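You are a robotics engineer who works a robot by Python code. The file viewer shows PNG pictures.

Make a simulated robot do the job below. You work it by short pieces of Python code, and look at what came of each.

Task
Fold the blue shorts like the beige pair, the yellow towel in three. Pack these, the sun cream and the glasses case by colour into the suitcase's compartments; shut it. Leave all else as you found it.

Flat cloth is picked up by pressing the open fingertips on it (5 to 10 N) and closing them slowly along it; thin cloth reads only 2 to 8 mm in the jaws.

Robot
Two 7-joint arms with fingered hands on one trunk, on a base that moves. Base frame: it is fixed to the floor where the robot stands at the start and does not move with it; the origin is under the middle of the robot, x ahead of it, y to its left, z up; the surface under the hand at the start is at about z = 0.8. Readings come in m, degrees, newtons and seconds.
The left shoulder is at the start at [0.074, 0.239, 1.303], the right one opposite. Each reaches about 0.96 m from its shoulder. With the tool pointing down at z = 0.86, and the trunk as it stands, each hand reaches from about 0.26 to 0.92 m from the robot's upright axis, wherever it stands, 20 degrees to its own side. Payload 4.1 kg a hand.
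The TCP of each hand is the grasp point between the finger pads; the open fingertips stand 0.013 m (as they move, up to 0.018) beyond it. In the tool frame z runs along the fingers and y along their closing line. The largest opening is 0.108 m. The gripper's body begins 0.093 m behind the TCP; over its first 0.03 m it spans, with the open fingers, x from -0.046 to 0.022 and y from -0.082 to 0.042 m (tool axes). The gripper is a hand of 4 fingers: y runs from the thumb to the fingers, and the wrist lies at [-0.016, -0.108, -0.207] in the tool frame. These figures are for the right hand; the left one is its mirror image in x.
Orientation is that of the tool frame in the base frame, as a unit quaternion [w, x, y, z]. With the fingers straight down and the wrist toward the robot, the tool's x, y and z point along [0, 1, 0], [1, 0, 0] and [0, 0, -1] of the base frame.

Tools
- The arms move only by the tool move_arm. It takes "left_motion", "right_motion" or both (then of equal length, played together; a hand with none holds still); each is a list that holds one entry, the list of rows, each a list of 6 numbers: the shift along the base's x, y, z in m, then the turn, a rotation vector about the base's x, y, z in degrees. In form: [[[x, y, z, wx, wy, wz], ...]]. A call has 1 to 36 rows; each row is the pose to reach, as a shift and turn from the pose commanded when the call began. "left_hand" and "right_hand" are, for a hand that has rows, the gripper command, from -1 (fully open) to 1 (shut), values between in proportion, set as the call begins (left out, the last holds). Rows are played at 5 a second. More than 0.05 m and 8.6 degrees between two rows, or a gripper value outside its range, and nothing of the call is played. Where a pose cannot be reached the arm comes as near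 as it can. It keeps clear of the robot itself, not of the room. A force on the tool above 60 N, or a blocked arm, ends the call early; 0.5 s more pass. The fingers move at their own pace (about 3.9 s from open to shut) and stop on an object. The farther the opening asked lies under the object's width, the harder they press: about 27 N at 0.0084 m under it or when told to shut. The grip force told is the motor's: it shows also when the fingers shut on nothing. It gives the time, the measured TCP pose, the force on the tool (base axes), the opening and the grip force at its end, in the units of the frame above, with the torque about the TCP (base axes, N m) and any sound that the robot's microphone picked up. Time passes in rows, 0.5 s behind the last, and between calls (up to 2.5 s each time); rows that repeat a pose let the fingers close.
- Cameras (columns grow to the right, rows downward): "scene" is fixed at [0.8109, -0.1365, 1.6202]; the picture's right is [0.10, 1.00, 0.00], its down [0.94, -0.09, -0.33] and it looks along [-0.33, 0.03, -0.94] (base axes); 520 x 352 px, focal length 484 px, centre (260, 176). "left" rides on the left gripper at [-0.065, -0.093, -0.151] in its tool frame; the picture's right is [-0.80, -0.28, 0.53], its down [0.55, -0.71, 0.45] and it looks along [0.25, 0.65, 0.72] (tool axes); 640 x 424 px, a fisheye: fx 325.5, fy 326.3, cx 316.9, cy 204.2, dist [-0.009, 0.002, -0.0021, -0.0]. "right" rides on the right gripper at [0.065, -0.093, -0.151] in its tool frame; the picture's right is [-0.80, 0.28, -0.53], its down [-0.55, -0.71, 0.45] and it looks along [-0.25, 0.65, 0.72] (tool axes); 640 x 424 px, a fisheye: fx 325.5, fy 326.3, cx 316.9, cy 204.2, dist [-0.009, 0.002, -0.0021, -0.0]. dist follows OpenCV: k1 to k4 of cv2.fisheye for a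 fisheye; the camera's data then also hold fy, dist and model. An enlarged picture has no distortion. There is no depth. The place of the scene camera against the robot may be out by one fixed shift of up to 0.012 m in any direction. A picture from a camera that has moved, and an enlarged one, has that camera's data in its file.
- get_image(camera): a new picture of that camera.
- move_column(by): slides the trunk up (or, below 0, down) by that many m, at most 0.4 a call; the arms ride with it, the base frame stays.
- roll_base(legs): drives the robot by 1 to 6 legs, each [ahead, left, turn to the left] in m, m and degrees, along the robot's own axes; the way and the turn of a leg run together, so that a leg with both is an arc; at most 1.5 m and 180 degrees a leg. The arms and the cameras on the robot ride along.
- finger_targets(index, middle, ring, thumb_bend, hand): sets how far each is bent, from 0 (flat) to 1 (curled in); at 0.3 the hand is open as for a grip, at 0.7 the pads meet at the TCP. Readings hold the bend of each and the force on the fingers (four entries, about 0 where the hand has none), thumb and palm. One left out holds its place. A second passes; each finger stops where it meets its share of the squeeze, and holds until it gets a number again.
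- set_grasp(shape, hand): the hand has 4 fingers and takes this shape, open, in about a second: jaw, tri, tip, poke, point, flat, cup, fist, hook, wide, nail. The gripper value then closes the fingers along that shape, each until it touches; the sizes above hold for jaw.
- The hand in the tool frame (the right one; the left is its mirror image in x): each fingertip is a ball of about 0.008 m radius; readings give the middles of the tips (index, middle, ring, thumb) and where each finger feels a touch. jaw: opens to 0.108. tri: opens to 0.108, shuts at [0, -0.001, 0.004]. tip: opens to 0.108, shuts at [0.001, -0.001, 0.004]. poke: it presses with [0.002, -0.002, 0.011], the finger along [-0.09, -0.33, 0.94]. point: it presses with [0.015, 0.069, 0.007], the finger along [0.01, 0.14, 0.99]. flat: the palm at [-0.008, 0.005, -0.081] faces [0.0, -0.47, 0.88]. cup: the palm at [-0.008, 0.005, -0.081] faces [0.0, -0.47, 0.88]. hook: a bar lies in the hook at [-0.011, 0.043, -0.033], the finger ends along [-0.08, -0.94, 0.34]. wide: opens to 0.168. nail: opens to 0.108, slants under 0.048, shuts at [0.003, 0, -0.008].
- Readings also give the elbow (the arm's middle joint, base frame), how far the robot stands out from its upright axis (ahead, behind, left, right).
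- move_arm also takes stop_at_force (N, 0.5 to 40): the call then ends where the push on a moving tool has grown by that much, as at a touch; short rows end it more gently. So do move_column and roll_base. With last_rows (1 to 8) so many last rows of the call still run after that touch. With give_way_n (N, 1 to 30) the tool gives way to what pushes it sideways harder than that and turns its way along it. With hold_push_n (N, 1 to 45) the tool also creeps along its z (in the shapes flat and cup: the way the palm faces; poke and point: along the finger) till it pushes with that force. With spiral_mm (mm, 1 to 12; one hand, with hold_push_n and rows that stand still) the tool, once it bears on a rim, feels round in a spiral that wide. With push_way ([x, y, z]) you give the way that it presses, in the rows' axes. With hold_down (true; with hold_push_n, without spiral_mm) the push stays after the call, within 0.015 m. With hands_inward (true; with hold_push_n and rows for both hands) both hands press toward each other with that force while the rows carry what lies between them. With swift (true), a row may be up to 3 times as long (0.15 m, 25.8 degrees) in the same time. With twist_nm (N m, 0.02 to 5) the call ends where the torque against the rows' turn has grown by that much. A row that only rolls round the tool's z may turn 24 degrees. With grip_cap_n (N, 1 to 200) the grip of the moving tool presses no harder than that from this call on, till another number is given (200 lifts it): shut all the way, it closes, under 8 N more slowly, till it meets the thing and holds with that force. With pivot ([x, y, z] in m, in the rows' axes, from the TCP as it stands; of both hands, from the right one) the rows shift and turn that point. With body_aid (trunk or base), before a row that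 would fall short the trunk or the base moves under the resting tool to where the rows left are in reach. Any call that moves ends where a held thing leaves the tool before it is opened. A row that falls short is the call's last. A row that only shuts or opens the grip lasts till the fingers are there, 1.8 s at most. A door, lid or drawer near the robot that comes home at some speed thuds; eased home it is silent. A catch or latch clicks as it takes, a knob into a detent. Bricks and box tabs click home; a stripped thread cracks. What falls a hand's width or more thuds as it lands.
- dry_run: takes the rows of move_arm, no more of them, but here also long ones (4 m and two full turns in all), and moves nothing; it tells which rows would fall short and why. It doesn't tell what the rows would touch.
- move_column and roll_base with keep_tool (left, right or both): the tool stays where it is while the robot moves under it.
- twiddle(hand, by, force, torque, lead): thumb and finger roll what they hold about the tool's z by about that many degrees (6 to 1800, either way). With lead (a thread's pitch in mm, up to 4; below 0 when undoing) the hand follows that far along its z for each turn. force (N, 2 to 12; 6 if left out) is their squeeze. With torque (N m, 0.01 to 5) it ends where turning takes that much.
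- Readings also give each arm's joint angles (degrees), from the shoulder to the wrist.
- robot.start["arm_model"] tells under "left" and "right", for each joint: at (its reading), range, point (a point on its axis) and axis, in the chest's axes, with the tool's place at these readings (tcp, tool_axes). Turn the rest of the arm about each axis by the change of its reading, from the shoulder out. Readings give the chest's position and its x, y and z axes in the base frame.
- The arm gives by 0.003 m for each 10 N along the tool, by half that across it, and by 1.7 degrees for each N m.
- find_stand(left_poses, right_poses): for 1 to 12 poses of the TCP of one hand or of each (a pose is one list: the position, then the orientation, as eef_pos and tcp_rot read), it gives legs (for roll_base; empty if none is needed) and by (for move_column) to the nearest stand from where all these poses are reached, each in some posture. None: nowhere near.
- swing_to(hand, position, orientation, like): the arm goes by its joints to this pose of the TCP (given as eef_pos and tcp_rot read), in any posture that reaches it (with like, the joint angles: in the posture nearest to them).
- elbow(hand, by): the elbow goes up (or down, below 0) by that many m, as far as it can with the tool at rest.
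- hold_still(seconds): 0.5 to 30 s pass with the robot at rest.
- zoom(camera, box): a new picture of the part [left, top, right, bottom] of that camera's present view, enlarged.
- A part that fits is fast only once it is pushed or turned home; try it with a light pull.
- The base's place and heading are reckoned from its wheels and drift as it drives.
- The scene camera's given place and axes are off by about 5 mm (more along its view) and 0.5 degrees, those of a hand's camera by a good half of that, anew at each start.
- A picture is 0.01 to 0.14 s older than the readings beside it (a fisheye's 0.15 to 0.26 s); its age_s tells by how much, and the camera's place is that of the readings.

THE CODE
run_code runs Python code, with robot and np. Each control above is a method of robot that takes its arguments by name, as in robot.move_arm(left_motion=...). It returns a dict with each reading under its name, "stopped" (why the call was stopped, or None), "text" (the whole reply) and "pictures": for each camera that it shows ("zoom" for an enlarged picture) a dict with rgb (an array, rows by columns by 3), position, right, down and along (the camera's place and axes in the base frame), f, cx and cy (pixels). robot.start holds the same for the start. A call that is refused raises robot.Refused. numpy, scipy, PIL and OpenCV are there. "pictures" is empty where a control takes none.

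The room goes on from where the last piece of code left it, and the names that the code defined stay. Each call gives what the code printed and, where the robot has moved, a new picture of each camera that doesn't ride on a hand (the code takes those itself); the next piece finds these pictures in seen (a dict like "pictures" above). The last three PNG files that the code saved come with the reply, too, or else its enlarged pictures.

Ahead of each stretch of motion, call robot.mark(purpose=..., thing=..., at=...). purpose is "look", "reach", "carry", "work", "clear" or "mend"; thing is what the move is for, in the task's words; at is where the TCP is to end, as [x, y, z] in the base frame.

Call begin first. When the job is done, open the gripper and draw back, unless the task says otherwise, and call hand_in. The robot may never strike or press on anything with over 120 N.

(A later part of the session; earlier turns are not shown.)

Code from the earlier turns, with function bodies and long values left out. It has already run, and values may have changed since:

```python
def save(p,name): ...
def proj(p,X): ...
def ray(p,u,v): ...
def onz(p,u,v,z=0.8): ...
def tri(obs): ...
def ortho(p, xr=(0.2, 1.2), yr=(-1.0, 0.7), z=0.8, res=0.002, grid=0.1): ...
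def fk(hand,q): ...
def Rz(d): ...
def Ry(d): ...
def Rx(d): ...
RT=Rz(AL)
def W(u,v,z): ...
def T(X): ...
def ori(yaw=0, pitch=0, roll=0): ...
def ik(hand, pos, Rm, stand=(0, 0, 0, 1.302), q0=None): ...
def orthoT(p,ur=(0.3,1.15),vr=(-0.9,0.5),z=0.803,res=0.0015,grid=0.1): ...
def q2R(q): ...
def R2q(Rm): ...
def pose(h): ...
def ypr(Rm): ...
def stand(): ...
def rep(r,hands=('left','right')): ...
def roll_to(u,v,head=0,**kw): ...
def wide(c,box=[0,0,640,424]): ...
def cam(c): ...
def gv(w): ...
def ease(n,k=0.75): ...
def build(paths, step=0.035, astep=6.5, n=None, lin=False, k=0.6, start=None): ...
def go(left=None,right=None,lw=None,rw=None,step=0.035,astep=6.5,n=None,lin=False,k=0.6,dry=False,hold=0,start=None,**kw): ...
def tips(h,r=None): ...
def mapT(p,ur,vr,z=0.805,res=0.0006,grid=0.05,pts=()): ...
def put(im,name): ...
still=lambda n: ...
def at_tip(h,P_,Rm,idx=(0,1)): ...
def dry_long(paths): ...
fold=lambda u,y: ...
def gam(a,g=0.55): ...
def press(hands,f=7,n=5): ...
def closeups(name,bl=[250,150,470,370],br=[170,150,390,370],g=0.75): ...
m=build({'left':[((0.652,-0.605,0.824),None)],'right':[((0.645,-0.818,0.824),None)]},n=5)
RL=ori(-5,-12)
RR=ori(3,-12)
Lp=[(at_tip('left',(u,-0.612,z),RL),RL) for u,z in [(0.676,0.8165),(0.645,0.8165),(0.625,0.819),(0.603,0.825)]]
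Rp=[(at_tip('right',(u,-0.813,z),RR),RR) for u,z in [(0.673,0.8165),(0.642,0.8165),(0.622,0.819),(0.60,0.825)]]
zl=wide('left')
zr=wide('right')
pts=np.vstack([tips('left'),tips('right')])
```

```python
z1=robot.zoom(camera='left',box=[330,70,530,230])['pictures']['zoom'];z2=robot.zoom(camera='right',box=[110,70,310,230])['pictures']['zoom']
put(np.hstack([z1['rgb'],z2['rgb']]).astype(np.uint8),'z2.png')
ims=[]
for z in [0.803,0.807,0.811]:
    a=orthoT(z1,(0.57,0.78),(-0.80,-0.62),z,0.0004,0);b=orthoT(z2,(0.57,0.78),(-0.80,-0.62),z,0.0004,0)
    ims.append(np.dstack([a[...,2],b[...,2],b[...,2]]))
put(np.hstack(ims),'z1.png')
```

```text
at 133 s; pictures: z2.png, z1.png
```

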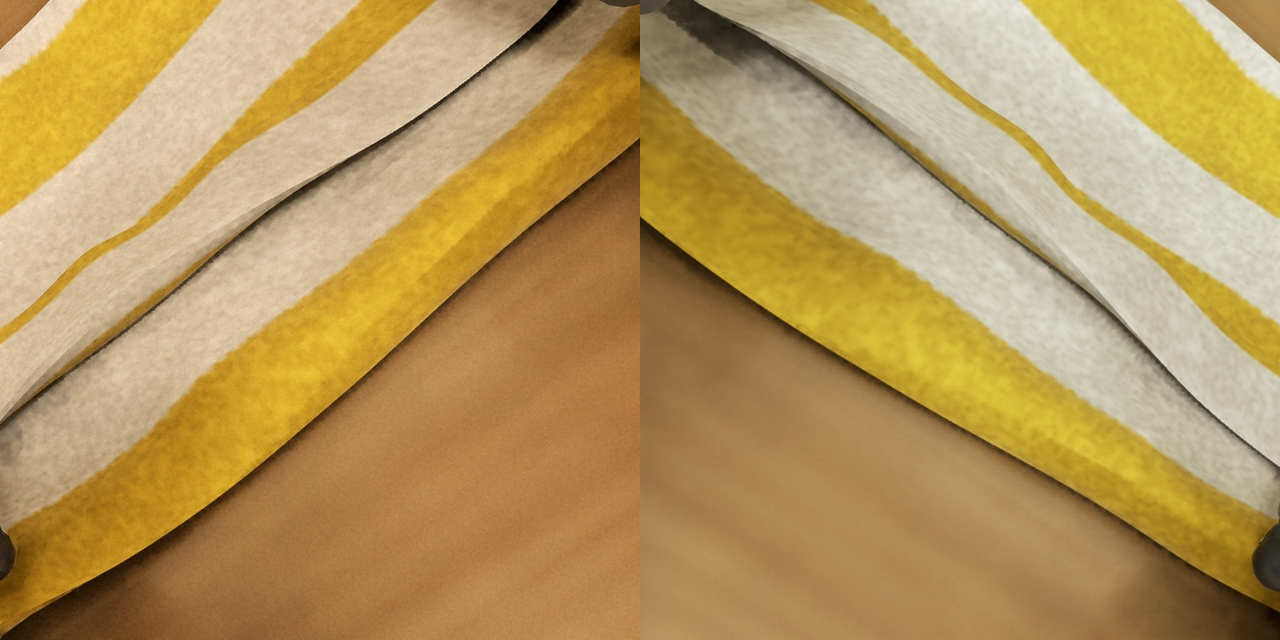

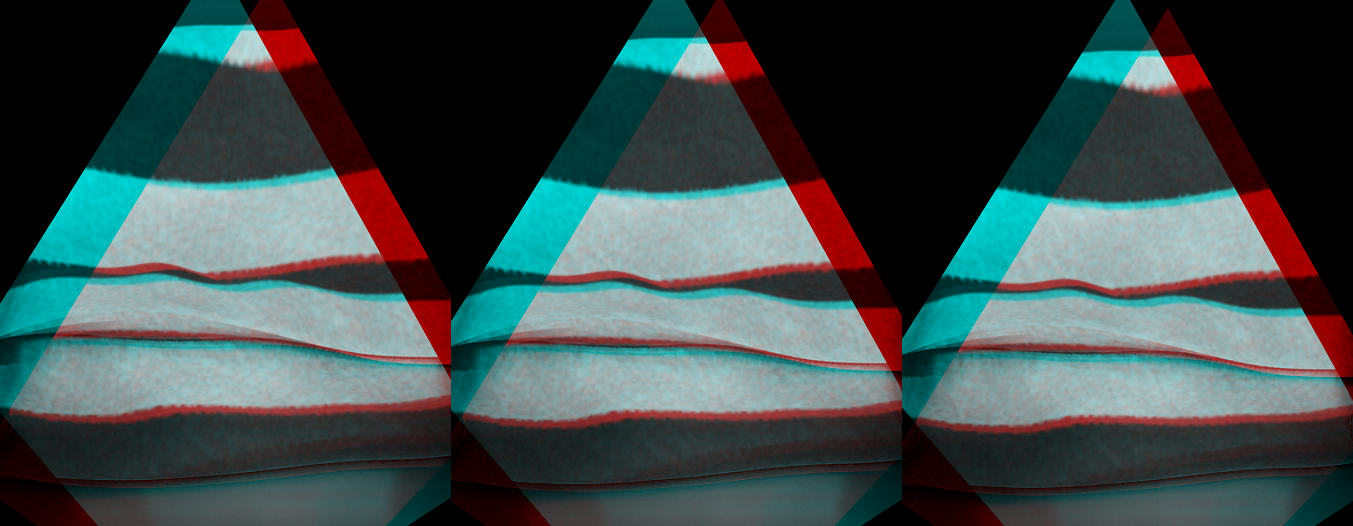

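```python
robot.mark(purpose='mend',thing='yellow towel',at=W(0.58,-0.795,0.83).tolist())
RL=ori(-16,-12);RR=ori(16,-12)
pl,Rl=pose('left');pr,Rr=pose('right')
Lp=[(at_tip('left',(0.635,-0.625,0.834),ori(-11,-12)),ori(-11,-12))]+[(at_tip('left',(u,-0.635,z),RL),RL) for u,z in [(0.666,0.826),(0.668,0.8142)]]
Rp=[(at_tip('right',(0.635,-0.80,0.834),ori(10,-12)),ori(10,-12))]+[(at_tip('right',(u,-0.79,z),RR),RR) for u,z in [(0.663,0.826),(0.665,0.8142)]]
r=go(Lp,Rp,step=0.018)
print(tips('left'),tips('right'))
dzl=0.8142-tips('left')[:2,2].mean(); dzr=0.8142-tips('right')[:2,2].mean()
pl,_=pose('left');pr,_=pose('right')
r=go([(pl+[-0.03,0,dzl],RL)],[(pr+[-0.03,0,dzr],RR)],step=0.008,k=0.3)
print(tips('left'),tips('right'))
closeups('z2.png',[300,90,540,330],[100,90,340,330])
zl=wide('left');zr=wide('right')
pts=np.vstack([tips('left'),tips('right')])
put(np.hstack([mapT(zl,(0.45,0.9),(-0.95,-0.42),z=0.806,res=0.0009,pts=pts),mapT(zr,(0.45,0.9),(-0.95,-0.42),z=0.806,res=0.0009,pts=pts)]),'z1.png')
```

```text
t 134.7 stopped None stand [ 0.083 -0.692  0.2    1.302]
  left pos [ 0.644 -0.629  0.824] ypr [-16.1 -12.4   0. ] F [ 0.  -1.   0.5] open 0.0373 grip 0.1 ff [0.0, 0.1, 0.0, 0.0, 0.0, 0.1] elbow [ 0.332 -0.386  0.969]
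  right pos [ 0.641 -0.796  0.824] ypr [ 16.  -12.2   0.2] F [ 0.6 -0.6  0.5] open 0.0369 grip 0.0 ff [0.0, 0.1, 0.0, 0.1, 0.0, 0.1] elbow [ 0.334 -1.051  0.985]
  | left joints allow a turn about the tool's z of: [210.0, -30.0]
  | right joints allow a turn about the tool's z of: [30.0, -210.0]
[[ 0.666 -0.643  0.814]
 [ 0.67  -0.627  0.815]
 [ 0.677 -0.608  0.819]
 [ 0.62  -0.619  0.827]] [[ 0.663 -0.781  0.815]
 [ 0.667 -0.8    0.814]
 [ 0.674 -0.815  0.819]
 [ 0.616 -0.806  0.827]]
t 136.1 stopped None stand [ 0.083 -0.692  0.2    1.303]
  left pos [ 0.615 -0.628  0.824] ypr [-16.1 -11.7   0. ] F [ 0.9  0.8 -1. ] open 0.0373 grip 0.0 ff [0.0, 0.0, 0.1, 0.1, 0.0, 0.1] elbow [ 0.311 -0.377  0.961]
  right pos [ 0.611 -0.796  0.824] ypr [ 16.  -11.7   0. ] F [ 0.3  0.4 -0.1] open 0.0369 grip 0.1 ff [0.1, 0.1, 0.0, 0.0, 0.1, 0.0] elbow [ 0.311 -1.058  0.976]
  | left joints allow a turn about the tool's z of: [220.0, -30.0]
  | right joints allow a turn about the tool's z of: [30.0, -230.0]
[[ 0.637 -0.642  0.814]
 [ 0.64  -0.627  0.815]
 [ 0.647 -0.608  0.819]
 [ 0.59  -0.619  0.827]] [[ 0.633 -0.781  0.815]
 [ 0.637 -0.799  0.814]
 [ 0.644 -0.815  0.819]
 [ 0.585 -0.805  0.827]]
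at 136 s; pictures: scene, z2.png, z1.png
```

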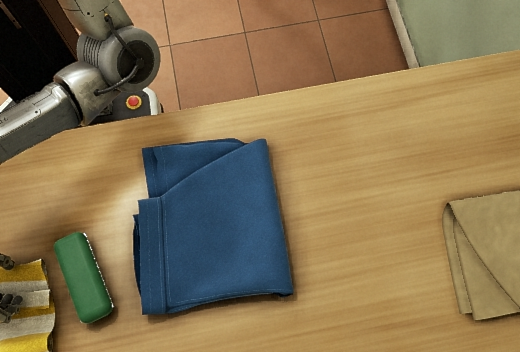

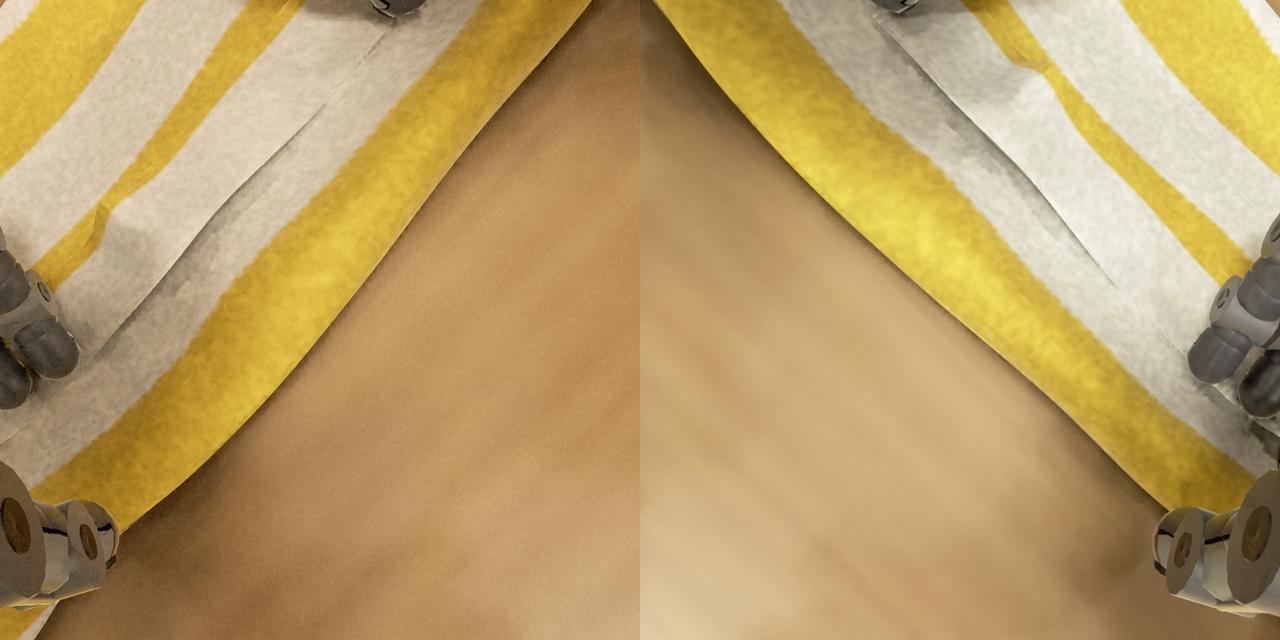

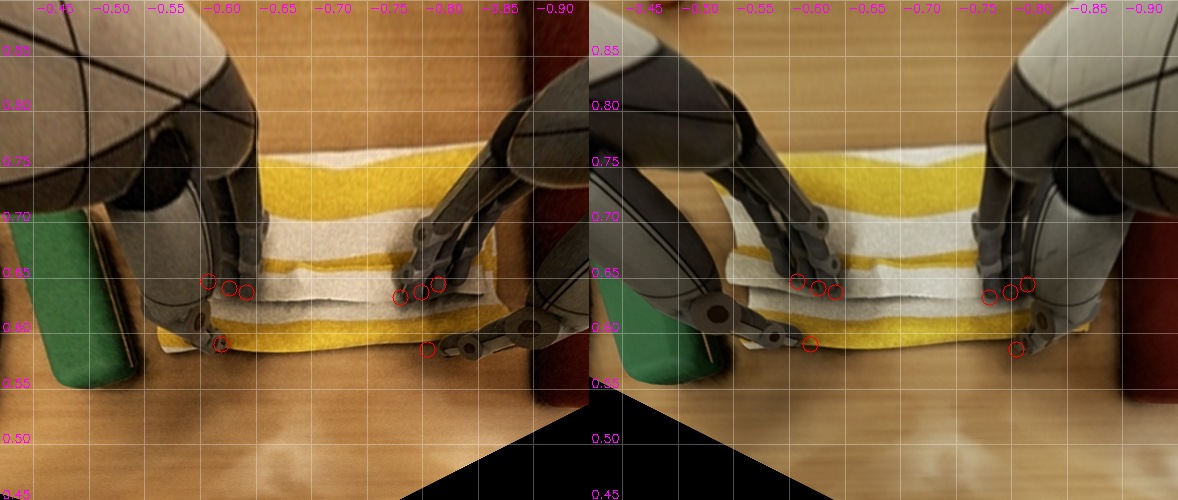

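```python
robot.mark(purpose='mend',thing='yellow towel',at=W(0.668,-0.795,0.816).tolist())
RL=ori(-14,0.7);RR=ori(14,0.7)
Lp=[((0.632,-0.629,0.84),ori(-15,-7)),((0.664,-0.632,0.836),RL),((0.668,-0.632,0.821),RL)]
Rp=[((0.629,-0.796,0.84),ori(15,-7)),((0.663,-0.795,0.836),RR),((0.667,-0.795,0.821),RR)]
m=go(Lp,Rp,step=0.015,dry=True)
r=go(Lp,Rp,step=0.015,lw=0.013,rw=0.013)
print(tips('left'),tips('right'))
closeups('z2.png',[260,140,480,360],[160,140,380,360])
zl=wide('left');zr=wide('right')
pts=np.vstack([tips('left'),tips('right')])
put(np.hstack([mapT(zl,(0.55,0.8),(-0.9,-0.52),z=0.805,res=0.0006,pts=pts),mapT(zr,(0.55,0.8),(-0.9,-0.52),z=0.805,res=0.0006,pts=pts)]),'z1.png')
```

```text
6 rows; every row is in reach
left fingertips at the last pose, as now bent (base frame): [[0.752, -0.574, 0.817], [0.755, -0.558, 0.817], [0.757, -0.539, 0.821], [0.702, -0.557, 0.817]]
right fingertips at the last pose, as now bent (base frame): [[0.764, -0.708, 0.816], [0.77, -0.726, 0.817], [0.777, -0.743, 0.821], [0.718, -0.736, 0.817]]
t 137.7 stopped None stand [ 0.083 -0.692  0.2    1.303]
  left pos [ 0.668 -0.632  0.82 ] ypr [-14.3   0.3   0.2] F [ 0.4 -0.6 -0.3] open 0.0126 grip 0.0 ff [0.0, 0.0, 0.0, 0.0, 0.1, 0.0] elbow [ 0.308 -0.378  0.959]
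  right pos [ 0.668 -0.796  0.82 ] ypr [14.2  0.2 -0.4] F [-0.   0.5  0.8] open 0.014 grip 0.1 ff [0.0, 0.0, 0.0, 0.0, 0.0, 0.0] elbow [ 0.311 -1.057  0.975]
  | left joints allow a turn about the tool's z of: [230.0, -40.0]
  | right joints allow a turn about the tool's z of: [40.0, -230.0]
[[ 0.678 -0.643  0.816]
 [ 0.683 -0.626  0.816]
 [ 0.689 -0.609  0.82 ]
 [ 0.655 -0.629  0.817]] [[ 0.68  -0.784  0.816]
 [ 0.684 -0.803  0.817]
 [ 0.689 -0.819  0.82 ]
 [ 0.653 -0.8    0.817]]
at 138 s; pictures: scene, z2.png, z1.png
```

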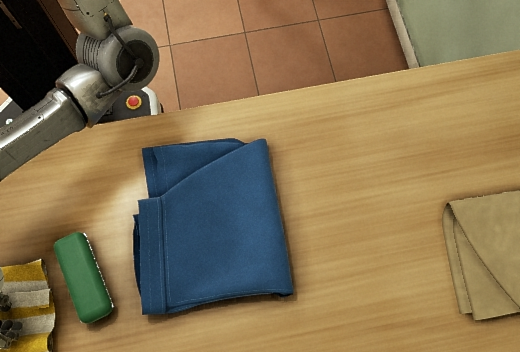

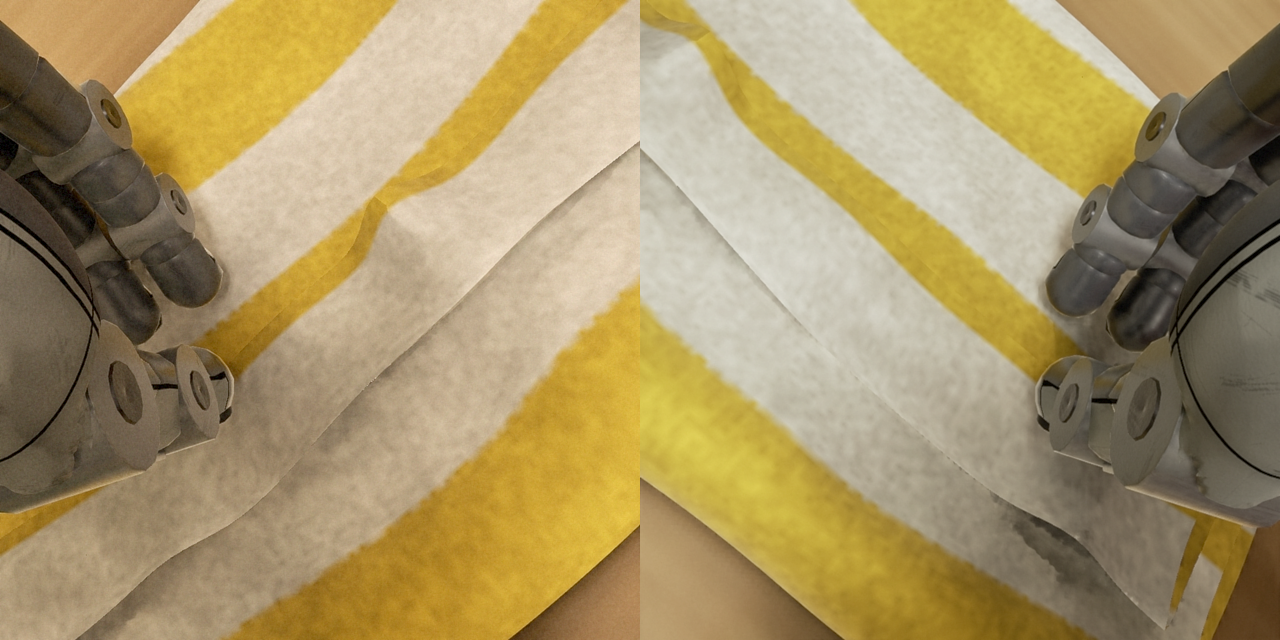

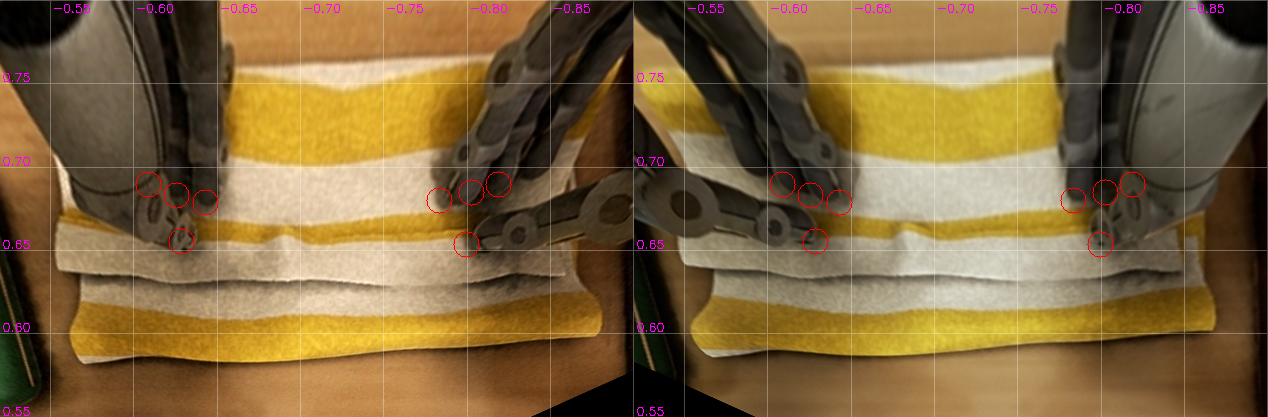

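```python
r=rep(robot.move_arm(left_motion=still(5),right_motion=still(5),hold_push_n=4))
print(tips('left'),tips('right'))
n=7
def spread(h,d):
    y=pose(h)[1][:,1].copy(); y[2]=0; y/=np.linalg.norm(y)
    return [[np.r_[RT@(-y*d*(i+1)/n),0,0,0].round(5).tolist() for i in range(n)]]
r=rep(robot.move_arm(left_motion=spread('left',0.019),right_motion=spread('right',0.019),left_hand=gv(0.051),right_hand=gv(0.051),hold_push_n=4))
print(tips('left'),tips('right'))
closeups('z2.png',[260,140,520,400],[120,140,380,400])
zl=wide('left');zr=wide('right')
pts=np.vstack([tips('left'),tips('right')])
put(np.hstack([mapT(zl,(0.55,0.8),(-0.9,-0.52),z=0.805,res=0.0006,pts=pts),mapT(zr,(0.55,0.8),(-0.9,-0.52),z=0.805,res=0.0006,pts=pts)]),'z1.png')
```

```text
t 139.0 stopped None stand [ 0.083 -0.692  0.2    1.303]
  left pos [ 0.668 -0.632  0.816] ypr [-14.3   0.4   0.3] F [-0.   0.5  4.9] open 0.0133 grip 0.1 ff [0.1, 0.0, 0.0, 0.0, 0.1, 0.0] elbow [ 0.307 -0.379  0.958]
  right pos [ 0.667 -0.796  0.817] ypr [14.2  0.2 -0.4] F [-0.2  0.   1. ] open 0.0131 grip 0.0 ff [0.0, 0.0, 0.1, 0.0, 0.1, 0.1] elbow [ 0.31  -1.056  0.974]
  | left joints allow a turn about the tool's z of: [230.0, -40.0]
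  | right joints allow a turn about the tool's z of: [40.0, -230.0]
[[ 0.679 -0.644  0.812]
 [ 0.684 -0.626  0.812]
 [ 0.689 -0.609  0.815]
 [ 0.653 -0.629  0.812]] [[ 0.679 -0.784  0.814]
 [ 0.683 -0.801  0.813]
 [ 0.688 -0.819  0.817]
 [ 0.652 -0.799  0.814]]
t 140.9 stopped None stand [ 0.083 -0.692  0.2    1.303]
  left pos [ 0.65  -0.628  0.814] ypr [-14.3   0.6   0.1] F [ 1.5 -1.4  3.1] open 0.0241 grip 3.1 ff [0.0, 0.1, 0.0, 0.0, 0.0, 0.0] elbow [ 0.29  -0.373  0.953]
  right pos [ 0.649 -0.799  0.814] ypr [14.2  0.4 -0.3] F [1.5 1.5 2.6] open 0.0428 grip 1.3 ff [0.1, 0.1, 0.0, 0.0, 0.0, 0.0] elbow [ 0.293 -1.062  0.969]
  | left joints allow a turn about the tool's z of: [240.0, -40.0]
  | right joints allow a turn about the tool's z of: [40.0, -240.0]
[[ 0.662 -0.639  0.811]
 [ 0.666 -0.621  0.81 ]
 [ 0.671 -0.605  0.813]
 [ 0.636 -0.626  0.813]] [[ 0.673 -0.784  0.811]
 [ 0.68  -0.8    0.81 ]
 [ 0.678 -0.821  0.815]
 [ 0.623 -0.808  0.812]]
at 142 s; pictures: scene, z2.png, z1.png
```

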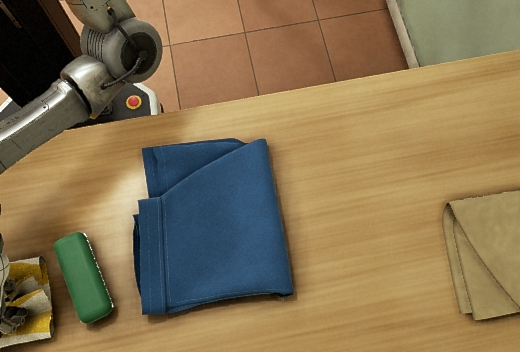

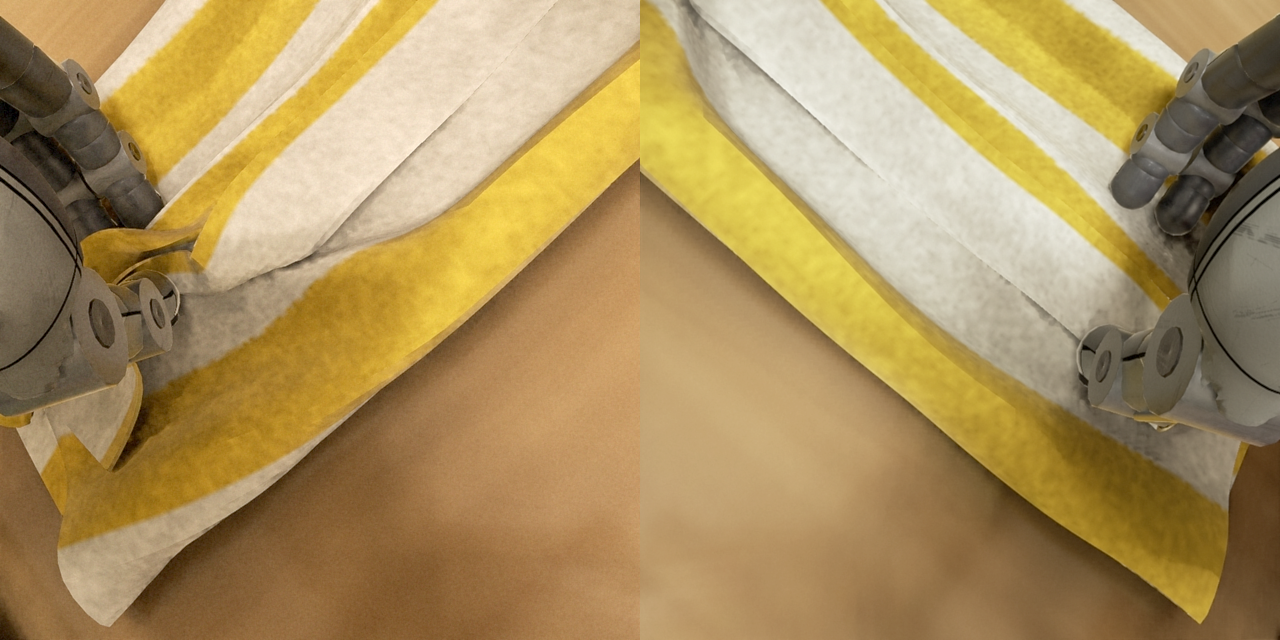

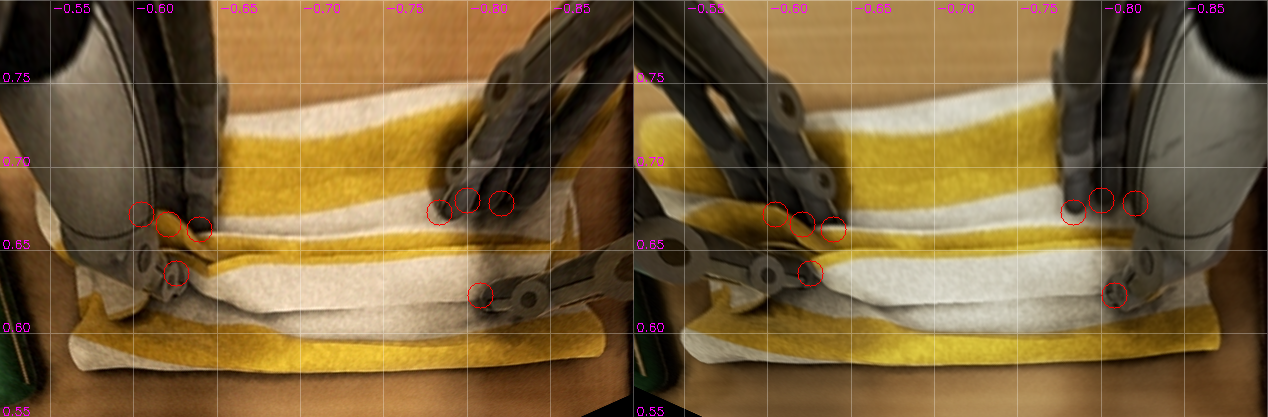

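```python
print(r['text'])
robot.mark(purpose='mend',thing='yellow towel',at=W(0.65,-0.80,0.87).tolist())
pl,Rl=pose('left');pr,Rr=pose('right')
r=go([(pl+[0,0,0.02],Rl),(pl+[-0.02,0.03,0.065],ori(-8))],[(pr+[0,0,0.02],Rr),(pr+[-0.02,-0.015,0.065],ori(8))],step=0.012)
closeups('z2.png',[280,100,600,424],[40,100,360,424])
zl=wide('left');zr=wide('right')
put(np.hstack([mapT(zl,(0.55,0.8),(-0.9,-0.52),z=0.805,res=0.0006),mapT(zr,(0.55,0.8),(-0.9,-0.52),z=0.805,res=0.0006)]),'z1.png')
```

```text
t: 140.9
left_eef_pos: [0.709, -0.5607, 0.8135]
left_tcp_rot: [0.003, 0.758, 0.652, 0.004]
left_wrist_force: [1.6, -1.2, 3.1]
left_torque: [-0.04, 0.0, 0.03]
left_opening: 0.0241
left_grasp_force: 3.1
left_shape: jaw
left_bend: [0.66, 0.66, 0.65, 0.6]
left_finger forces: [0.0, 0.1, 0.0, 0.0, 0.0, 0.0]
left_fingertips: [[-0.0077, 0.0148, 0.0024], [0.011, 0.0134, 0.0032], [0.028, 0.0151, 0.0004], [-0.0008, -0.0142, 0.0007]]
left_joint angles: [17.1, 16.7, -44.5, 103.5, 0.7, -72.5, 39.4]
left_elbow: [0.326, -0.342, 0.953]
right_eef_pos: [0.7253, -0.731, 0.814]
right_tcp_rot: [0.004, 0.574, 0.819, 0.001]
right_wrist_force: [1.3, 1.6, 2.6]
right_torque: [0.05, 0.02, 0.04]
right_opening: 0.0428
right_grasp_force: 1.3
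right_shape: jaw
right_bend: [0.56, 0.55, 0.59, 0.54]
right_finger forces: [0.1, 0.1, 0.0, 0.0, 0.0, 0.0]
right_fingertips: [[0.0095, 0.0267, 0.0035], [-0.0084, 0.0296, 0.0042], [-0.0277, 0.0226, -0.0005], [-0.002, -0.0276, 0.002]]
right_joint angles: [17.7, 24.3, -46.1, 106.5, 4.9, -70.7, 42.4]
right_elbow: [0.397, -1.028, 0.969]
left joints allow a turn about the tool's z of: [240.0, -40.0]
right joints allow a turn about the tool's z of: [40.0, -240.0]
trunk travel left (down, up): [-0.81, 0.13]
robot x, y, heading: [0.1514, -0.6801, 5.9]
stands out: [0.64, 0.29, 0.4, 0.45]
chest position: [0.1518, -0.6822, 1.3027]
chest axes: [[0.9951, 0.0986, -0.0027], [-0.0986, 0.9951, 0.0003], [0.0027, 0.0, 1.0]]
t 144.2 stopped None stand [ 0.083 -0.692  0.2    1.303]
  left pos [ 0.63  -0.598  0.877] ypr [-7.8 -0.2 -0.1] F [ 0.6 -0.3 -1. ] open 0.0508 grip 0.0 ff [0.0, 0.0, 0.1, 0.0, 0.0, 0.0] elbow [ 0.286 -0.365  0.954]
  right pos [ 0.629 -0.815  0.878] ypr [7.9 0.  0.2] F [-0.9  0.7 -0.7] open 0.0479 grip 0.0 ff [0.0, 0.1, 0.0, 0.0, 0.0, 0.0] elbow [ 0.292 -1.066  0.97 ]
  | left joints allow a turn about the tool's z of: [250.0, -50.0]
  | right joints allow a turn about the tool's z of: [50.0, -250.0]
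at 144 s; pictures: scene, z2.png, z1.png
```

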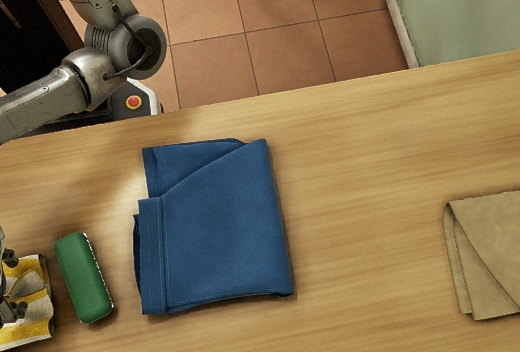

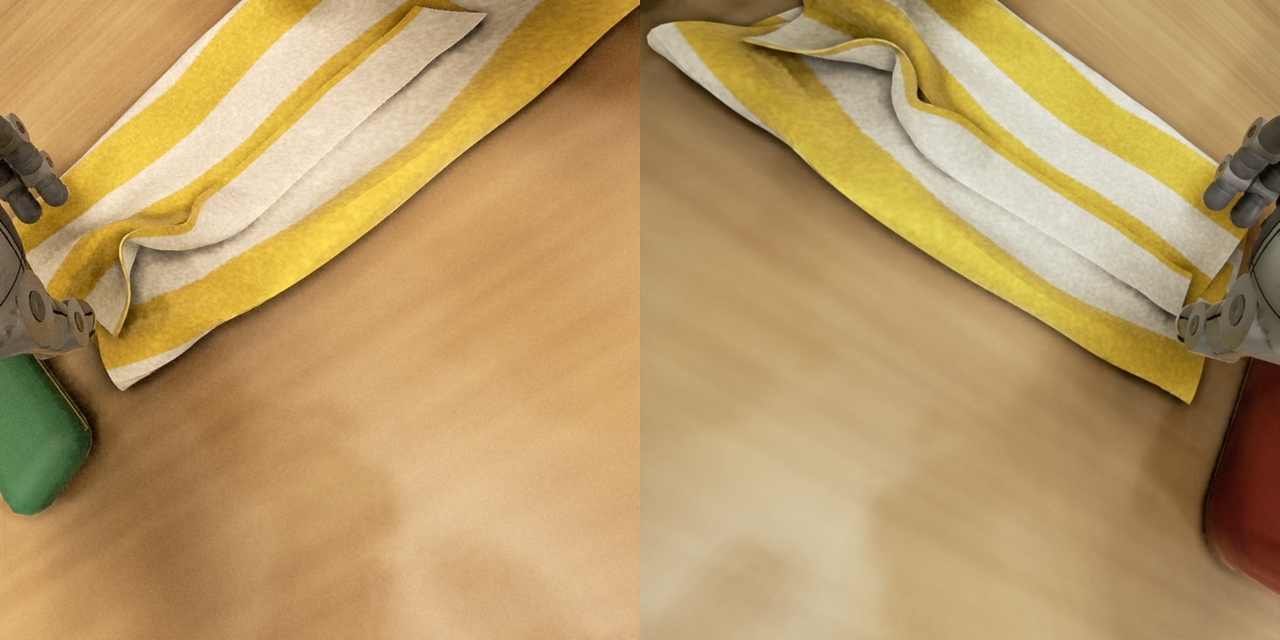

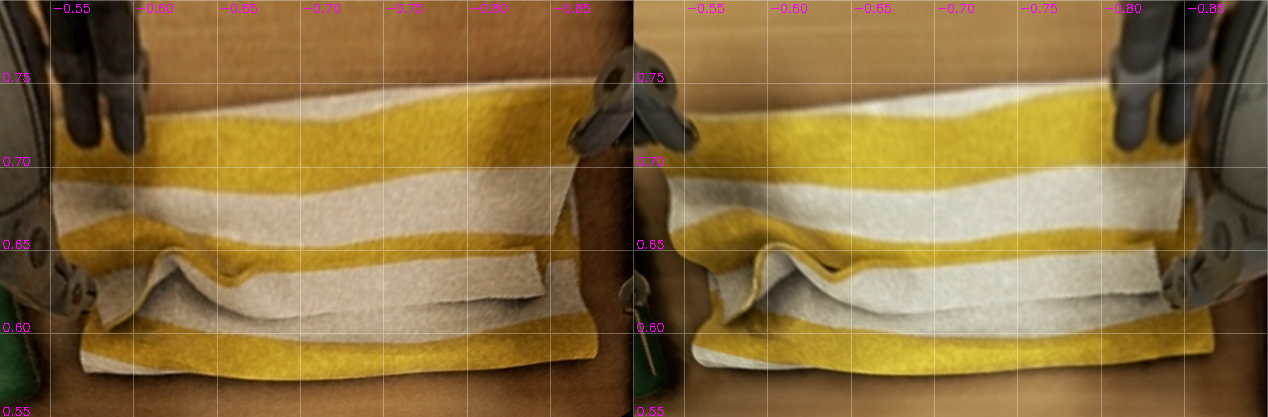

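```python
RL=ori(-14,-14)
s=at_tip('left',(0.674,-0.634,0.8178),RL)
robot.mark(purpose='mend',thing='yellow towel',at=W(*at_tip('left',(0.585,-0.615,0.822),RL)).tolist())
Lp=[(s+[0,0,0.022],RL),(s,RL)]
r=go(Lp,None,step=0.02)
Lp=[(at_tip('left',(0.62,-0.622,0.8172),RL),RL),(at_tip('left',(0.588,-0.616,0.8205),RL),RL)]
r=go(Lp,None,step=0.011,k=0.3)
closeups('z2.png',[280,100,600,424],[40,60,360,384])
zl=wide('left');zr=wide('right')
pts=tips('left')
put(np.hstack([mapT(zl,(0.55,0.8),(-0.9,-0.52),z=0.805,res=0.0006,pts=pts),mapT(zr,(0.55,0.8),(-0.9,-0.52),z=0.805,res=0.0006,pts=pts)]),'z1.png')
```

```text
t 145.6 stopped None stand [ 0.083 -0.692  0.2    1.303]
  left pos [ 0.643 -0.627  0.829] ypr [-14.  -13.8  -0. ] F [ 1.5  0.1 -0.5] open 0.0508 grip 0.1 ff [0.1, 0.1, 0.0, 0.1, 0.1, 0.0] elbow [ 0.335 -0.392  0.969]
  | left joints allow a turn about the tool's z of: [210.0, -70.0]
t 147.8 stopped None stand [ 0.083 -0.692  0.2    1.303]
  left pos [ 0.557 -0.609  0.833] ypr [-14.  -13.8  -0.1] F [ 0.8 -0.6 -2. ] open 0.0508 grip 0.0 ff [0.0, 0.1, 0.0, 0.0, 0.0, 0.1] elbow [ 0.267 -0.365  0.947]
  | left joints allow a turn about the tool's z of: [230.0, -50.0]
at 148 s; pictures: scene, z2.png, z1.png
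```

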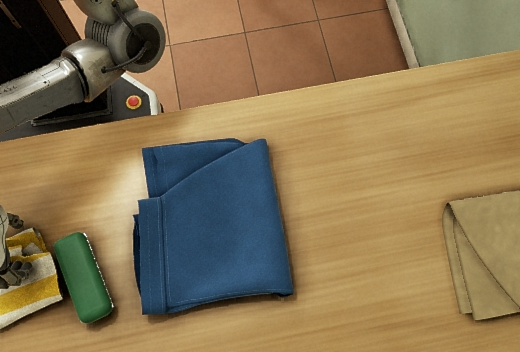

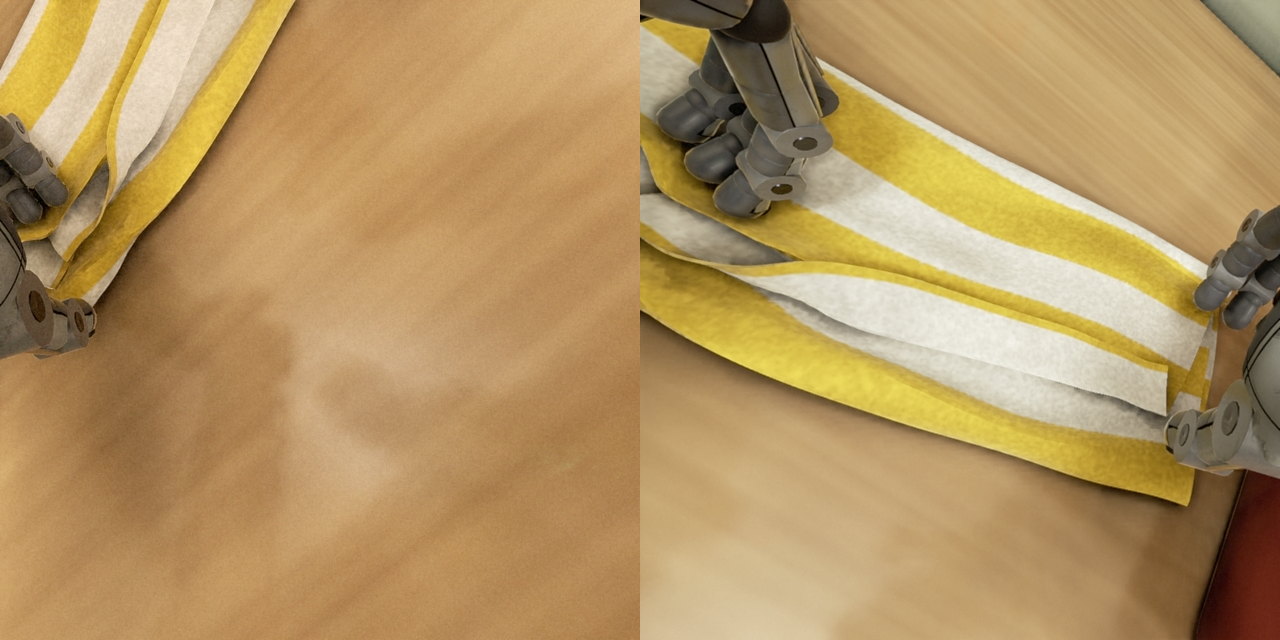

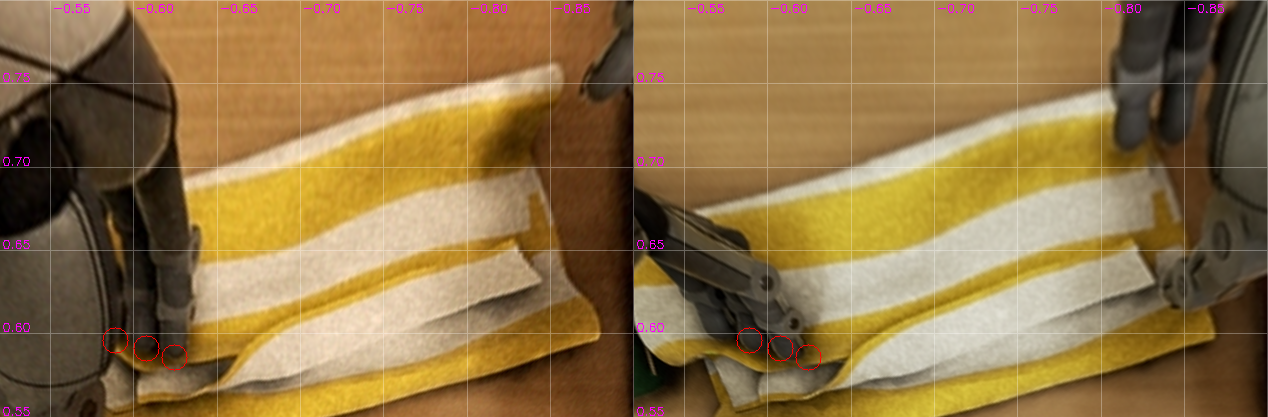

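```python
pl,Rl=pose('left')
r=go([(pl+[0.002,0,0.025],Rl),(pl+[0.0,0.02,0.06],ori(-8,-6))],None,step=0.015)
closeups('z2.png',[280,60,600,384],[20,80,360,424])
zl=wide('left');zr=wide('right')
put(np.hstack([mapT(zl,(0.48,0.8),(-0.9,-0.5),z=0.805,res=0.00065),mapT(zr,(0.48,0.8),(-0.9,-0.5),z=0.805,res=0.00065)]),'z1.png')
z3=robot.zoom(camera='scene',box=[0,190,130,352])['pictures']['zoom']; save(z3,'z3.png')
```

```text
t 150.0 stopped None stand [ 0.083 -0.692  0.2    1.303]
  left pos [ 0.556 -0.589  0.892] ypr [-8.  -6.3  0.2] F [ 0.7 -0.2 -1.3] open 0.0508 grip 0.1 ff [0.0, 0.1, 0.0, 0.0, 0.0, 0.0] elbow [ 0.259 -0.355  0.947]
  | left joints allow a turn about the tool's z of: [260.0, -50.0]
at 150 s; pictures: scene, z2.png, z1.png, z3.png
```

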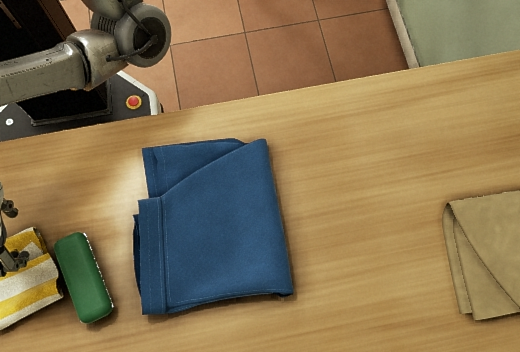

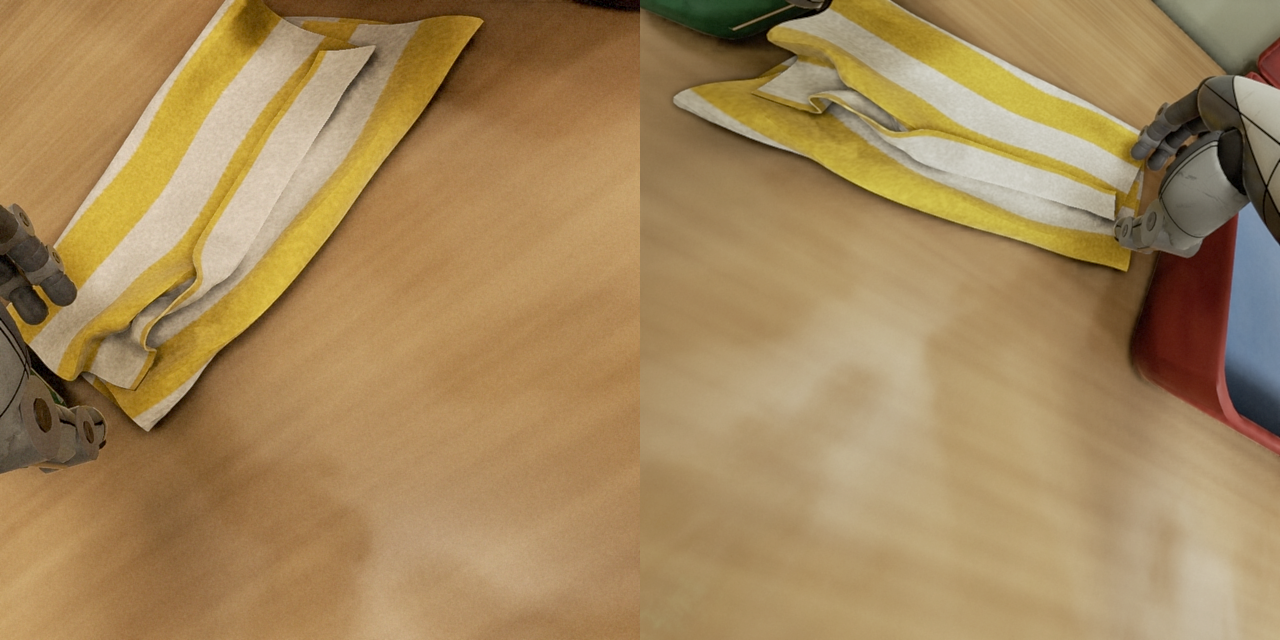

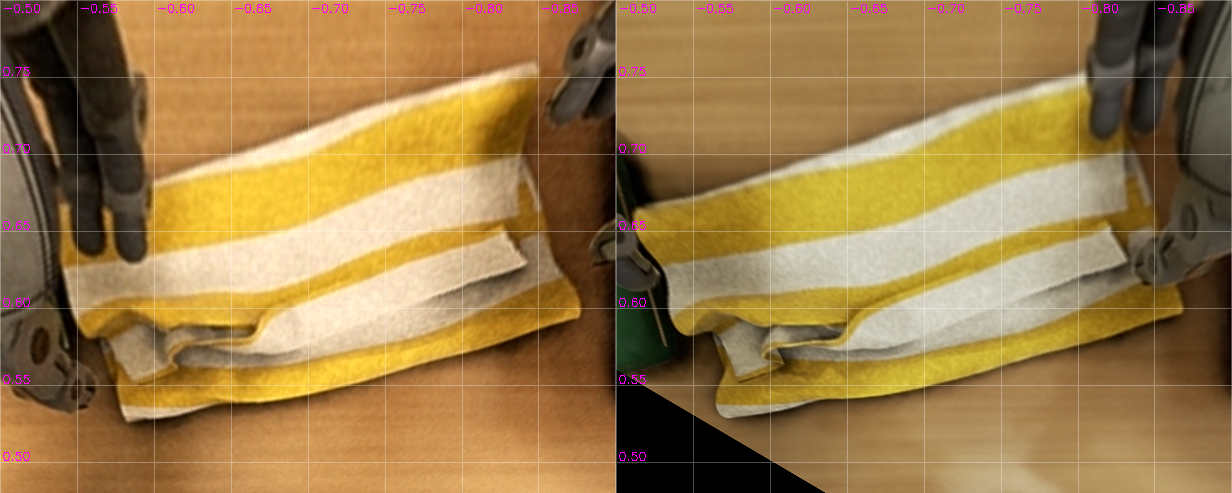

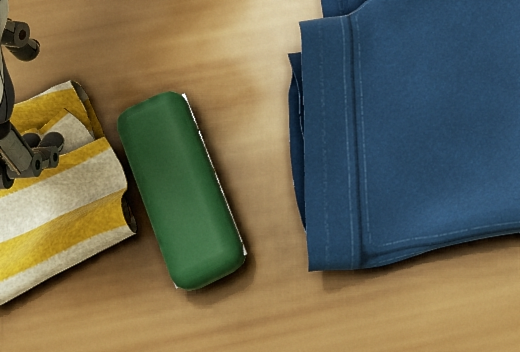

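```python
RL=ori(12,0.3);RR=ori(18,0.3)
robot.mark(purpose='mend',thing='yellow towel',at=W(0.697,-0.793,0.815).tolist())
Lp=[((0.637,-0.59,0.845),RL)];Rp=[((0.697,-0.793,0.845),RR)]
m=go(Lp,Rp,step=0.025,dry=True)
r=go(Lp,Rp,step=0.025,lw=0.045,rw=0.045)
zl=wide('left');zr=wide('right')
pts=np.vstack([tips('left'),tips('right')])
put(np.hstack([mapT(zl,(0.5,0.82),(-0.9,-0.5),z=0.81,res=0.00065,pts=pts),mapT(zr,(0.5,0.82),(-0.9,-0.5),z=0.81,res=0.00065,pts=pts)]),'z1.png')
closeups('z2.png',[280,60,600,384],[40,60,360,384])
```

```text
5 rows; every row is in reach
left fingertips at the last pose, as now bent (base frame): [[0.727, -0.522, 0.841], [0.722, -0.504, 0.841], [0.716, -0.487, 0.845], [0.66, -0.531, 0.842]]
right fingertips at the last pose, as now bent (base frame): [[0.799, -0.699, 0.84], [0.806, -0.715, 0.841], [0.814, -0.732, 0.845], [0.743, -0.736, 0.842]]
t 151.5 stopped None stand [ 0.083 -0.692  0.2    1.302]
  left pos [ 0.637 -0.59   0.845] ypr [12.   0.1 -0.1] F [-0.1 -0.1 -0.1] open 0.0446 grip 0.1 ff [0.0, 0.0, 0.0, 0.0, 0.1, 0.0] elbow [ 0.274 -0.4    0.942]
  right pos [ 0.697 -0.794  0.845] ypr [17.9  0.3 -0.2] F [-1.2 -0.7 -0.3] open 0.0457 grip 0.1 ff [0.0, 0.0, 0.0, 0.1, 0.0, 0.0] elbow [ 0.341 -1.058  0.99 ]
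  | left joints allow a turn about the tool's z of: [270.0, -50.0]
  | right joints allow a turn about the tool's z of: [40.0, -220.0]
at 151 s; pictures: scene, z1.png, z2.png
```

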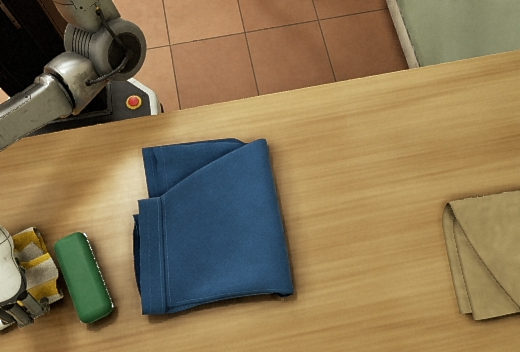

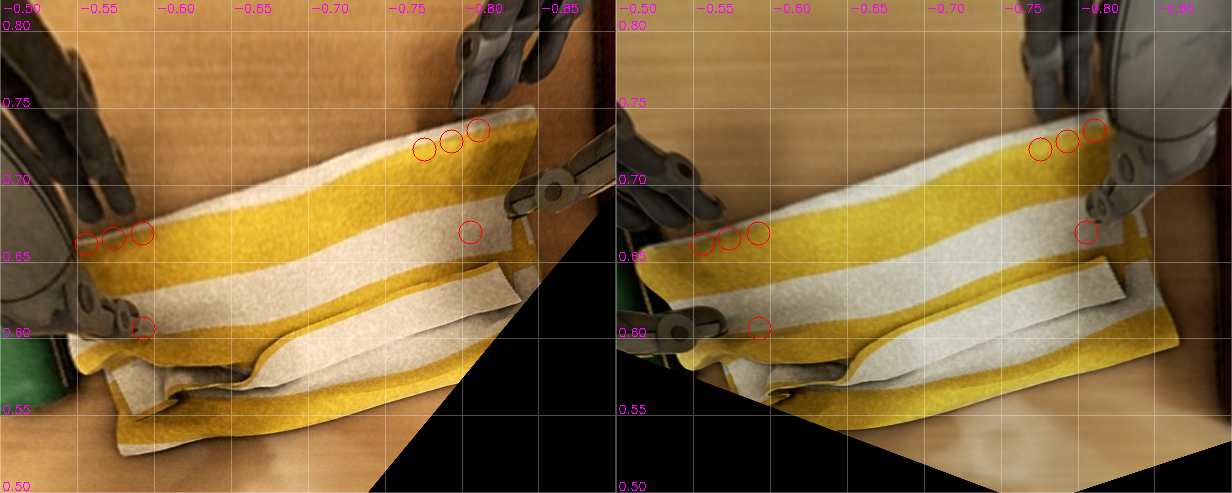

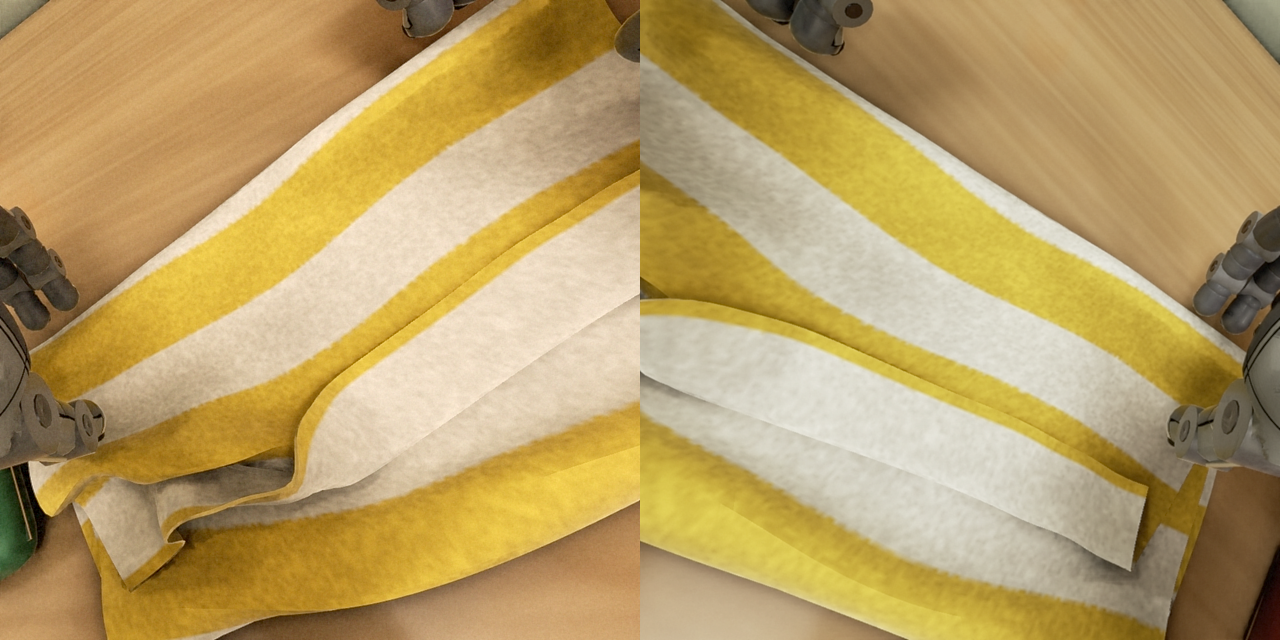

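```python
r=go([((0.631,-0.592,0.82),RL)],[((0.694,-0.793,0.82),RR)],step=0.008,lw=0.041,rw=0.041)
r=press(['left','right'],8)
print(tips('left'),tips('right'))
closeups('z1.png',[250,120,520,390],[120,120,390,390])
r=rep(robot.move_arm(left_motion=still(7),right_motion=still(7),left_hand=1,right_hand=1,hold_push_n=8))
closeups('z2.png',[250,80,580,410],[60,80,390,410])
```

```text
t 152.8 stopped None stand [ 0.083 -0.692  0.2    1.303]
  left pos [ 0.631 -0.593  0.822] ypr [11.9  0.6 -0.3] F [ 0.7 -0.7  2.4] open 0.0416 grip 0.1 ff [0.0, 0.0, 0.0, 0.0, 0.0, 0.1] elbow [ 0.261 -0.4    0.938]
  right pos [ 0.693 -0.793  0.821] ypr [17.9  0.7  0.3] F [-0.5 -0.8  4. ] open 0.0416 grip 0.0 ff [0.0, 0.1, 0.1, 0.0, 0.0, 0.1] elbow [ 0.33  -1.055  0.984]
  | left joints allow a turn about the tool's z of: [280.0, -40.0]
  | right joints allow a turn about the tool's z of: [30.0, -220.0]
t 154.3 stopped None stand [ 0.083 -0.692  0.2    1.303]
  left pos [ 0.631 -0.592  0.82 ] ypr [11.9  1.  -0.2] F [ 1.1 -1.1  7.2] open 0.0409 grip 0.0 ff [0.0, 0.1, 0.0, 0.0, 0.0, 0.1] elbow [ 0.26  -0.399  0.938]
  right pos [ 0.693 -0.792  0.818] ypr [18.   0.8  0.4] F [-1.7  0.3  4.9] open 0.0412 grip 0.0 ff [0.1, 0.0, 0.0, 0.0, 0.0, 0.0] elbow [ 0.329 -1.054  0.983]
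  | left joints allow a turn about the tool's z of: [280.0, -40.0]
  | right joints allow a turn about the tool's z of: [30.0, -220.0]
[[ 0.661 -0.594  0.816]
 [ 0.658 -0.576  0.815]
 [ 0.654 -0.559  0.82 ]
 [ 0.603 -0.597  0.816]] [[ 0.717 -0.774  0.814]
 [ 0.724 -0.791  0.813]
 [ 0.73  -0.81   0.818]
 [ 0.668 -0.803  0.815]]
t 158.4 stopped None stand [ 0.083 -0.692  0.2    1.303]
  left pos [ 0.632 -0.592  0.817] ypr [11.9  0.7 -0.2] F [-0.1  0.9  8.2] open 0.0 grip 27.7 ff [0.0, 0.1, 0.1, 0.0, 0.0, 0.0] elbow [ 0.26  -0.4    0.938]
  right pos [ 0.694 -0.792  0.816] ypr [17.9  0.7  0.2] F [ 0.1 -0.8  7.6] open 0.0 grip 27.0 ff [0.0, 0.1, 0.0, 0.0, 0.0, 0.1] elbow [ 0.329 -1.053  0.982]
  | left joints allow a turn about the tool's z of: [280.0, -40.0]
  | right joints allow a turn about the tool's z of: [30.0, -220.0]
at 158 s; pictures: scene, z1.png, z2.png
```

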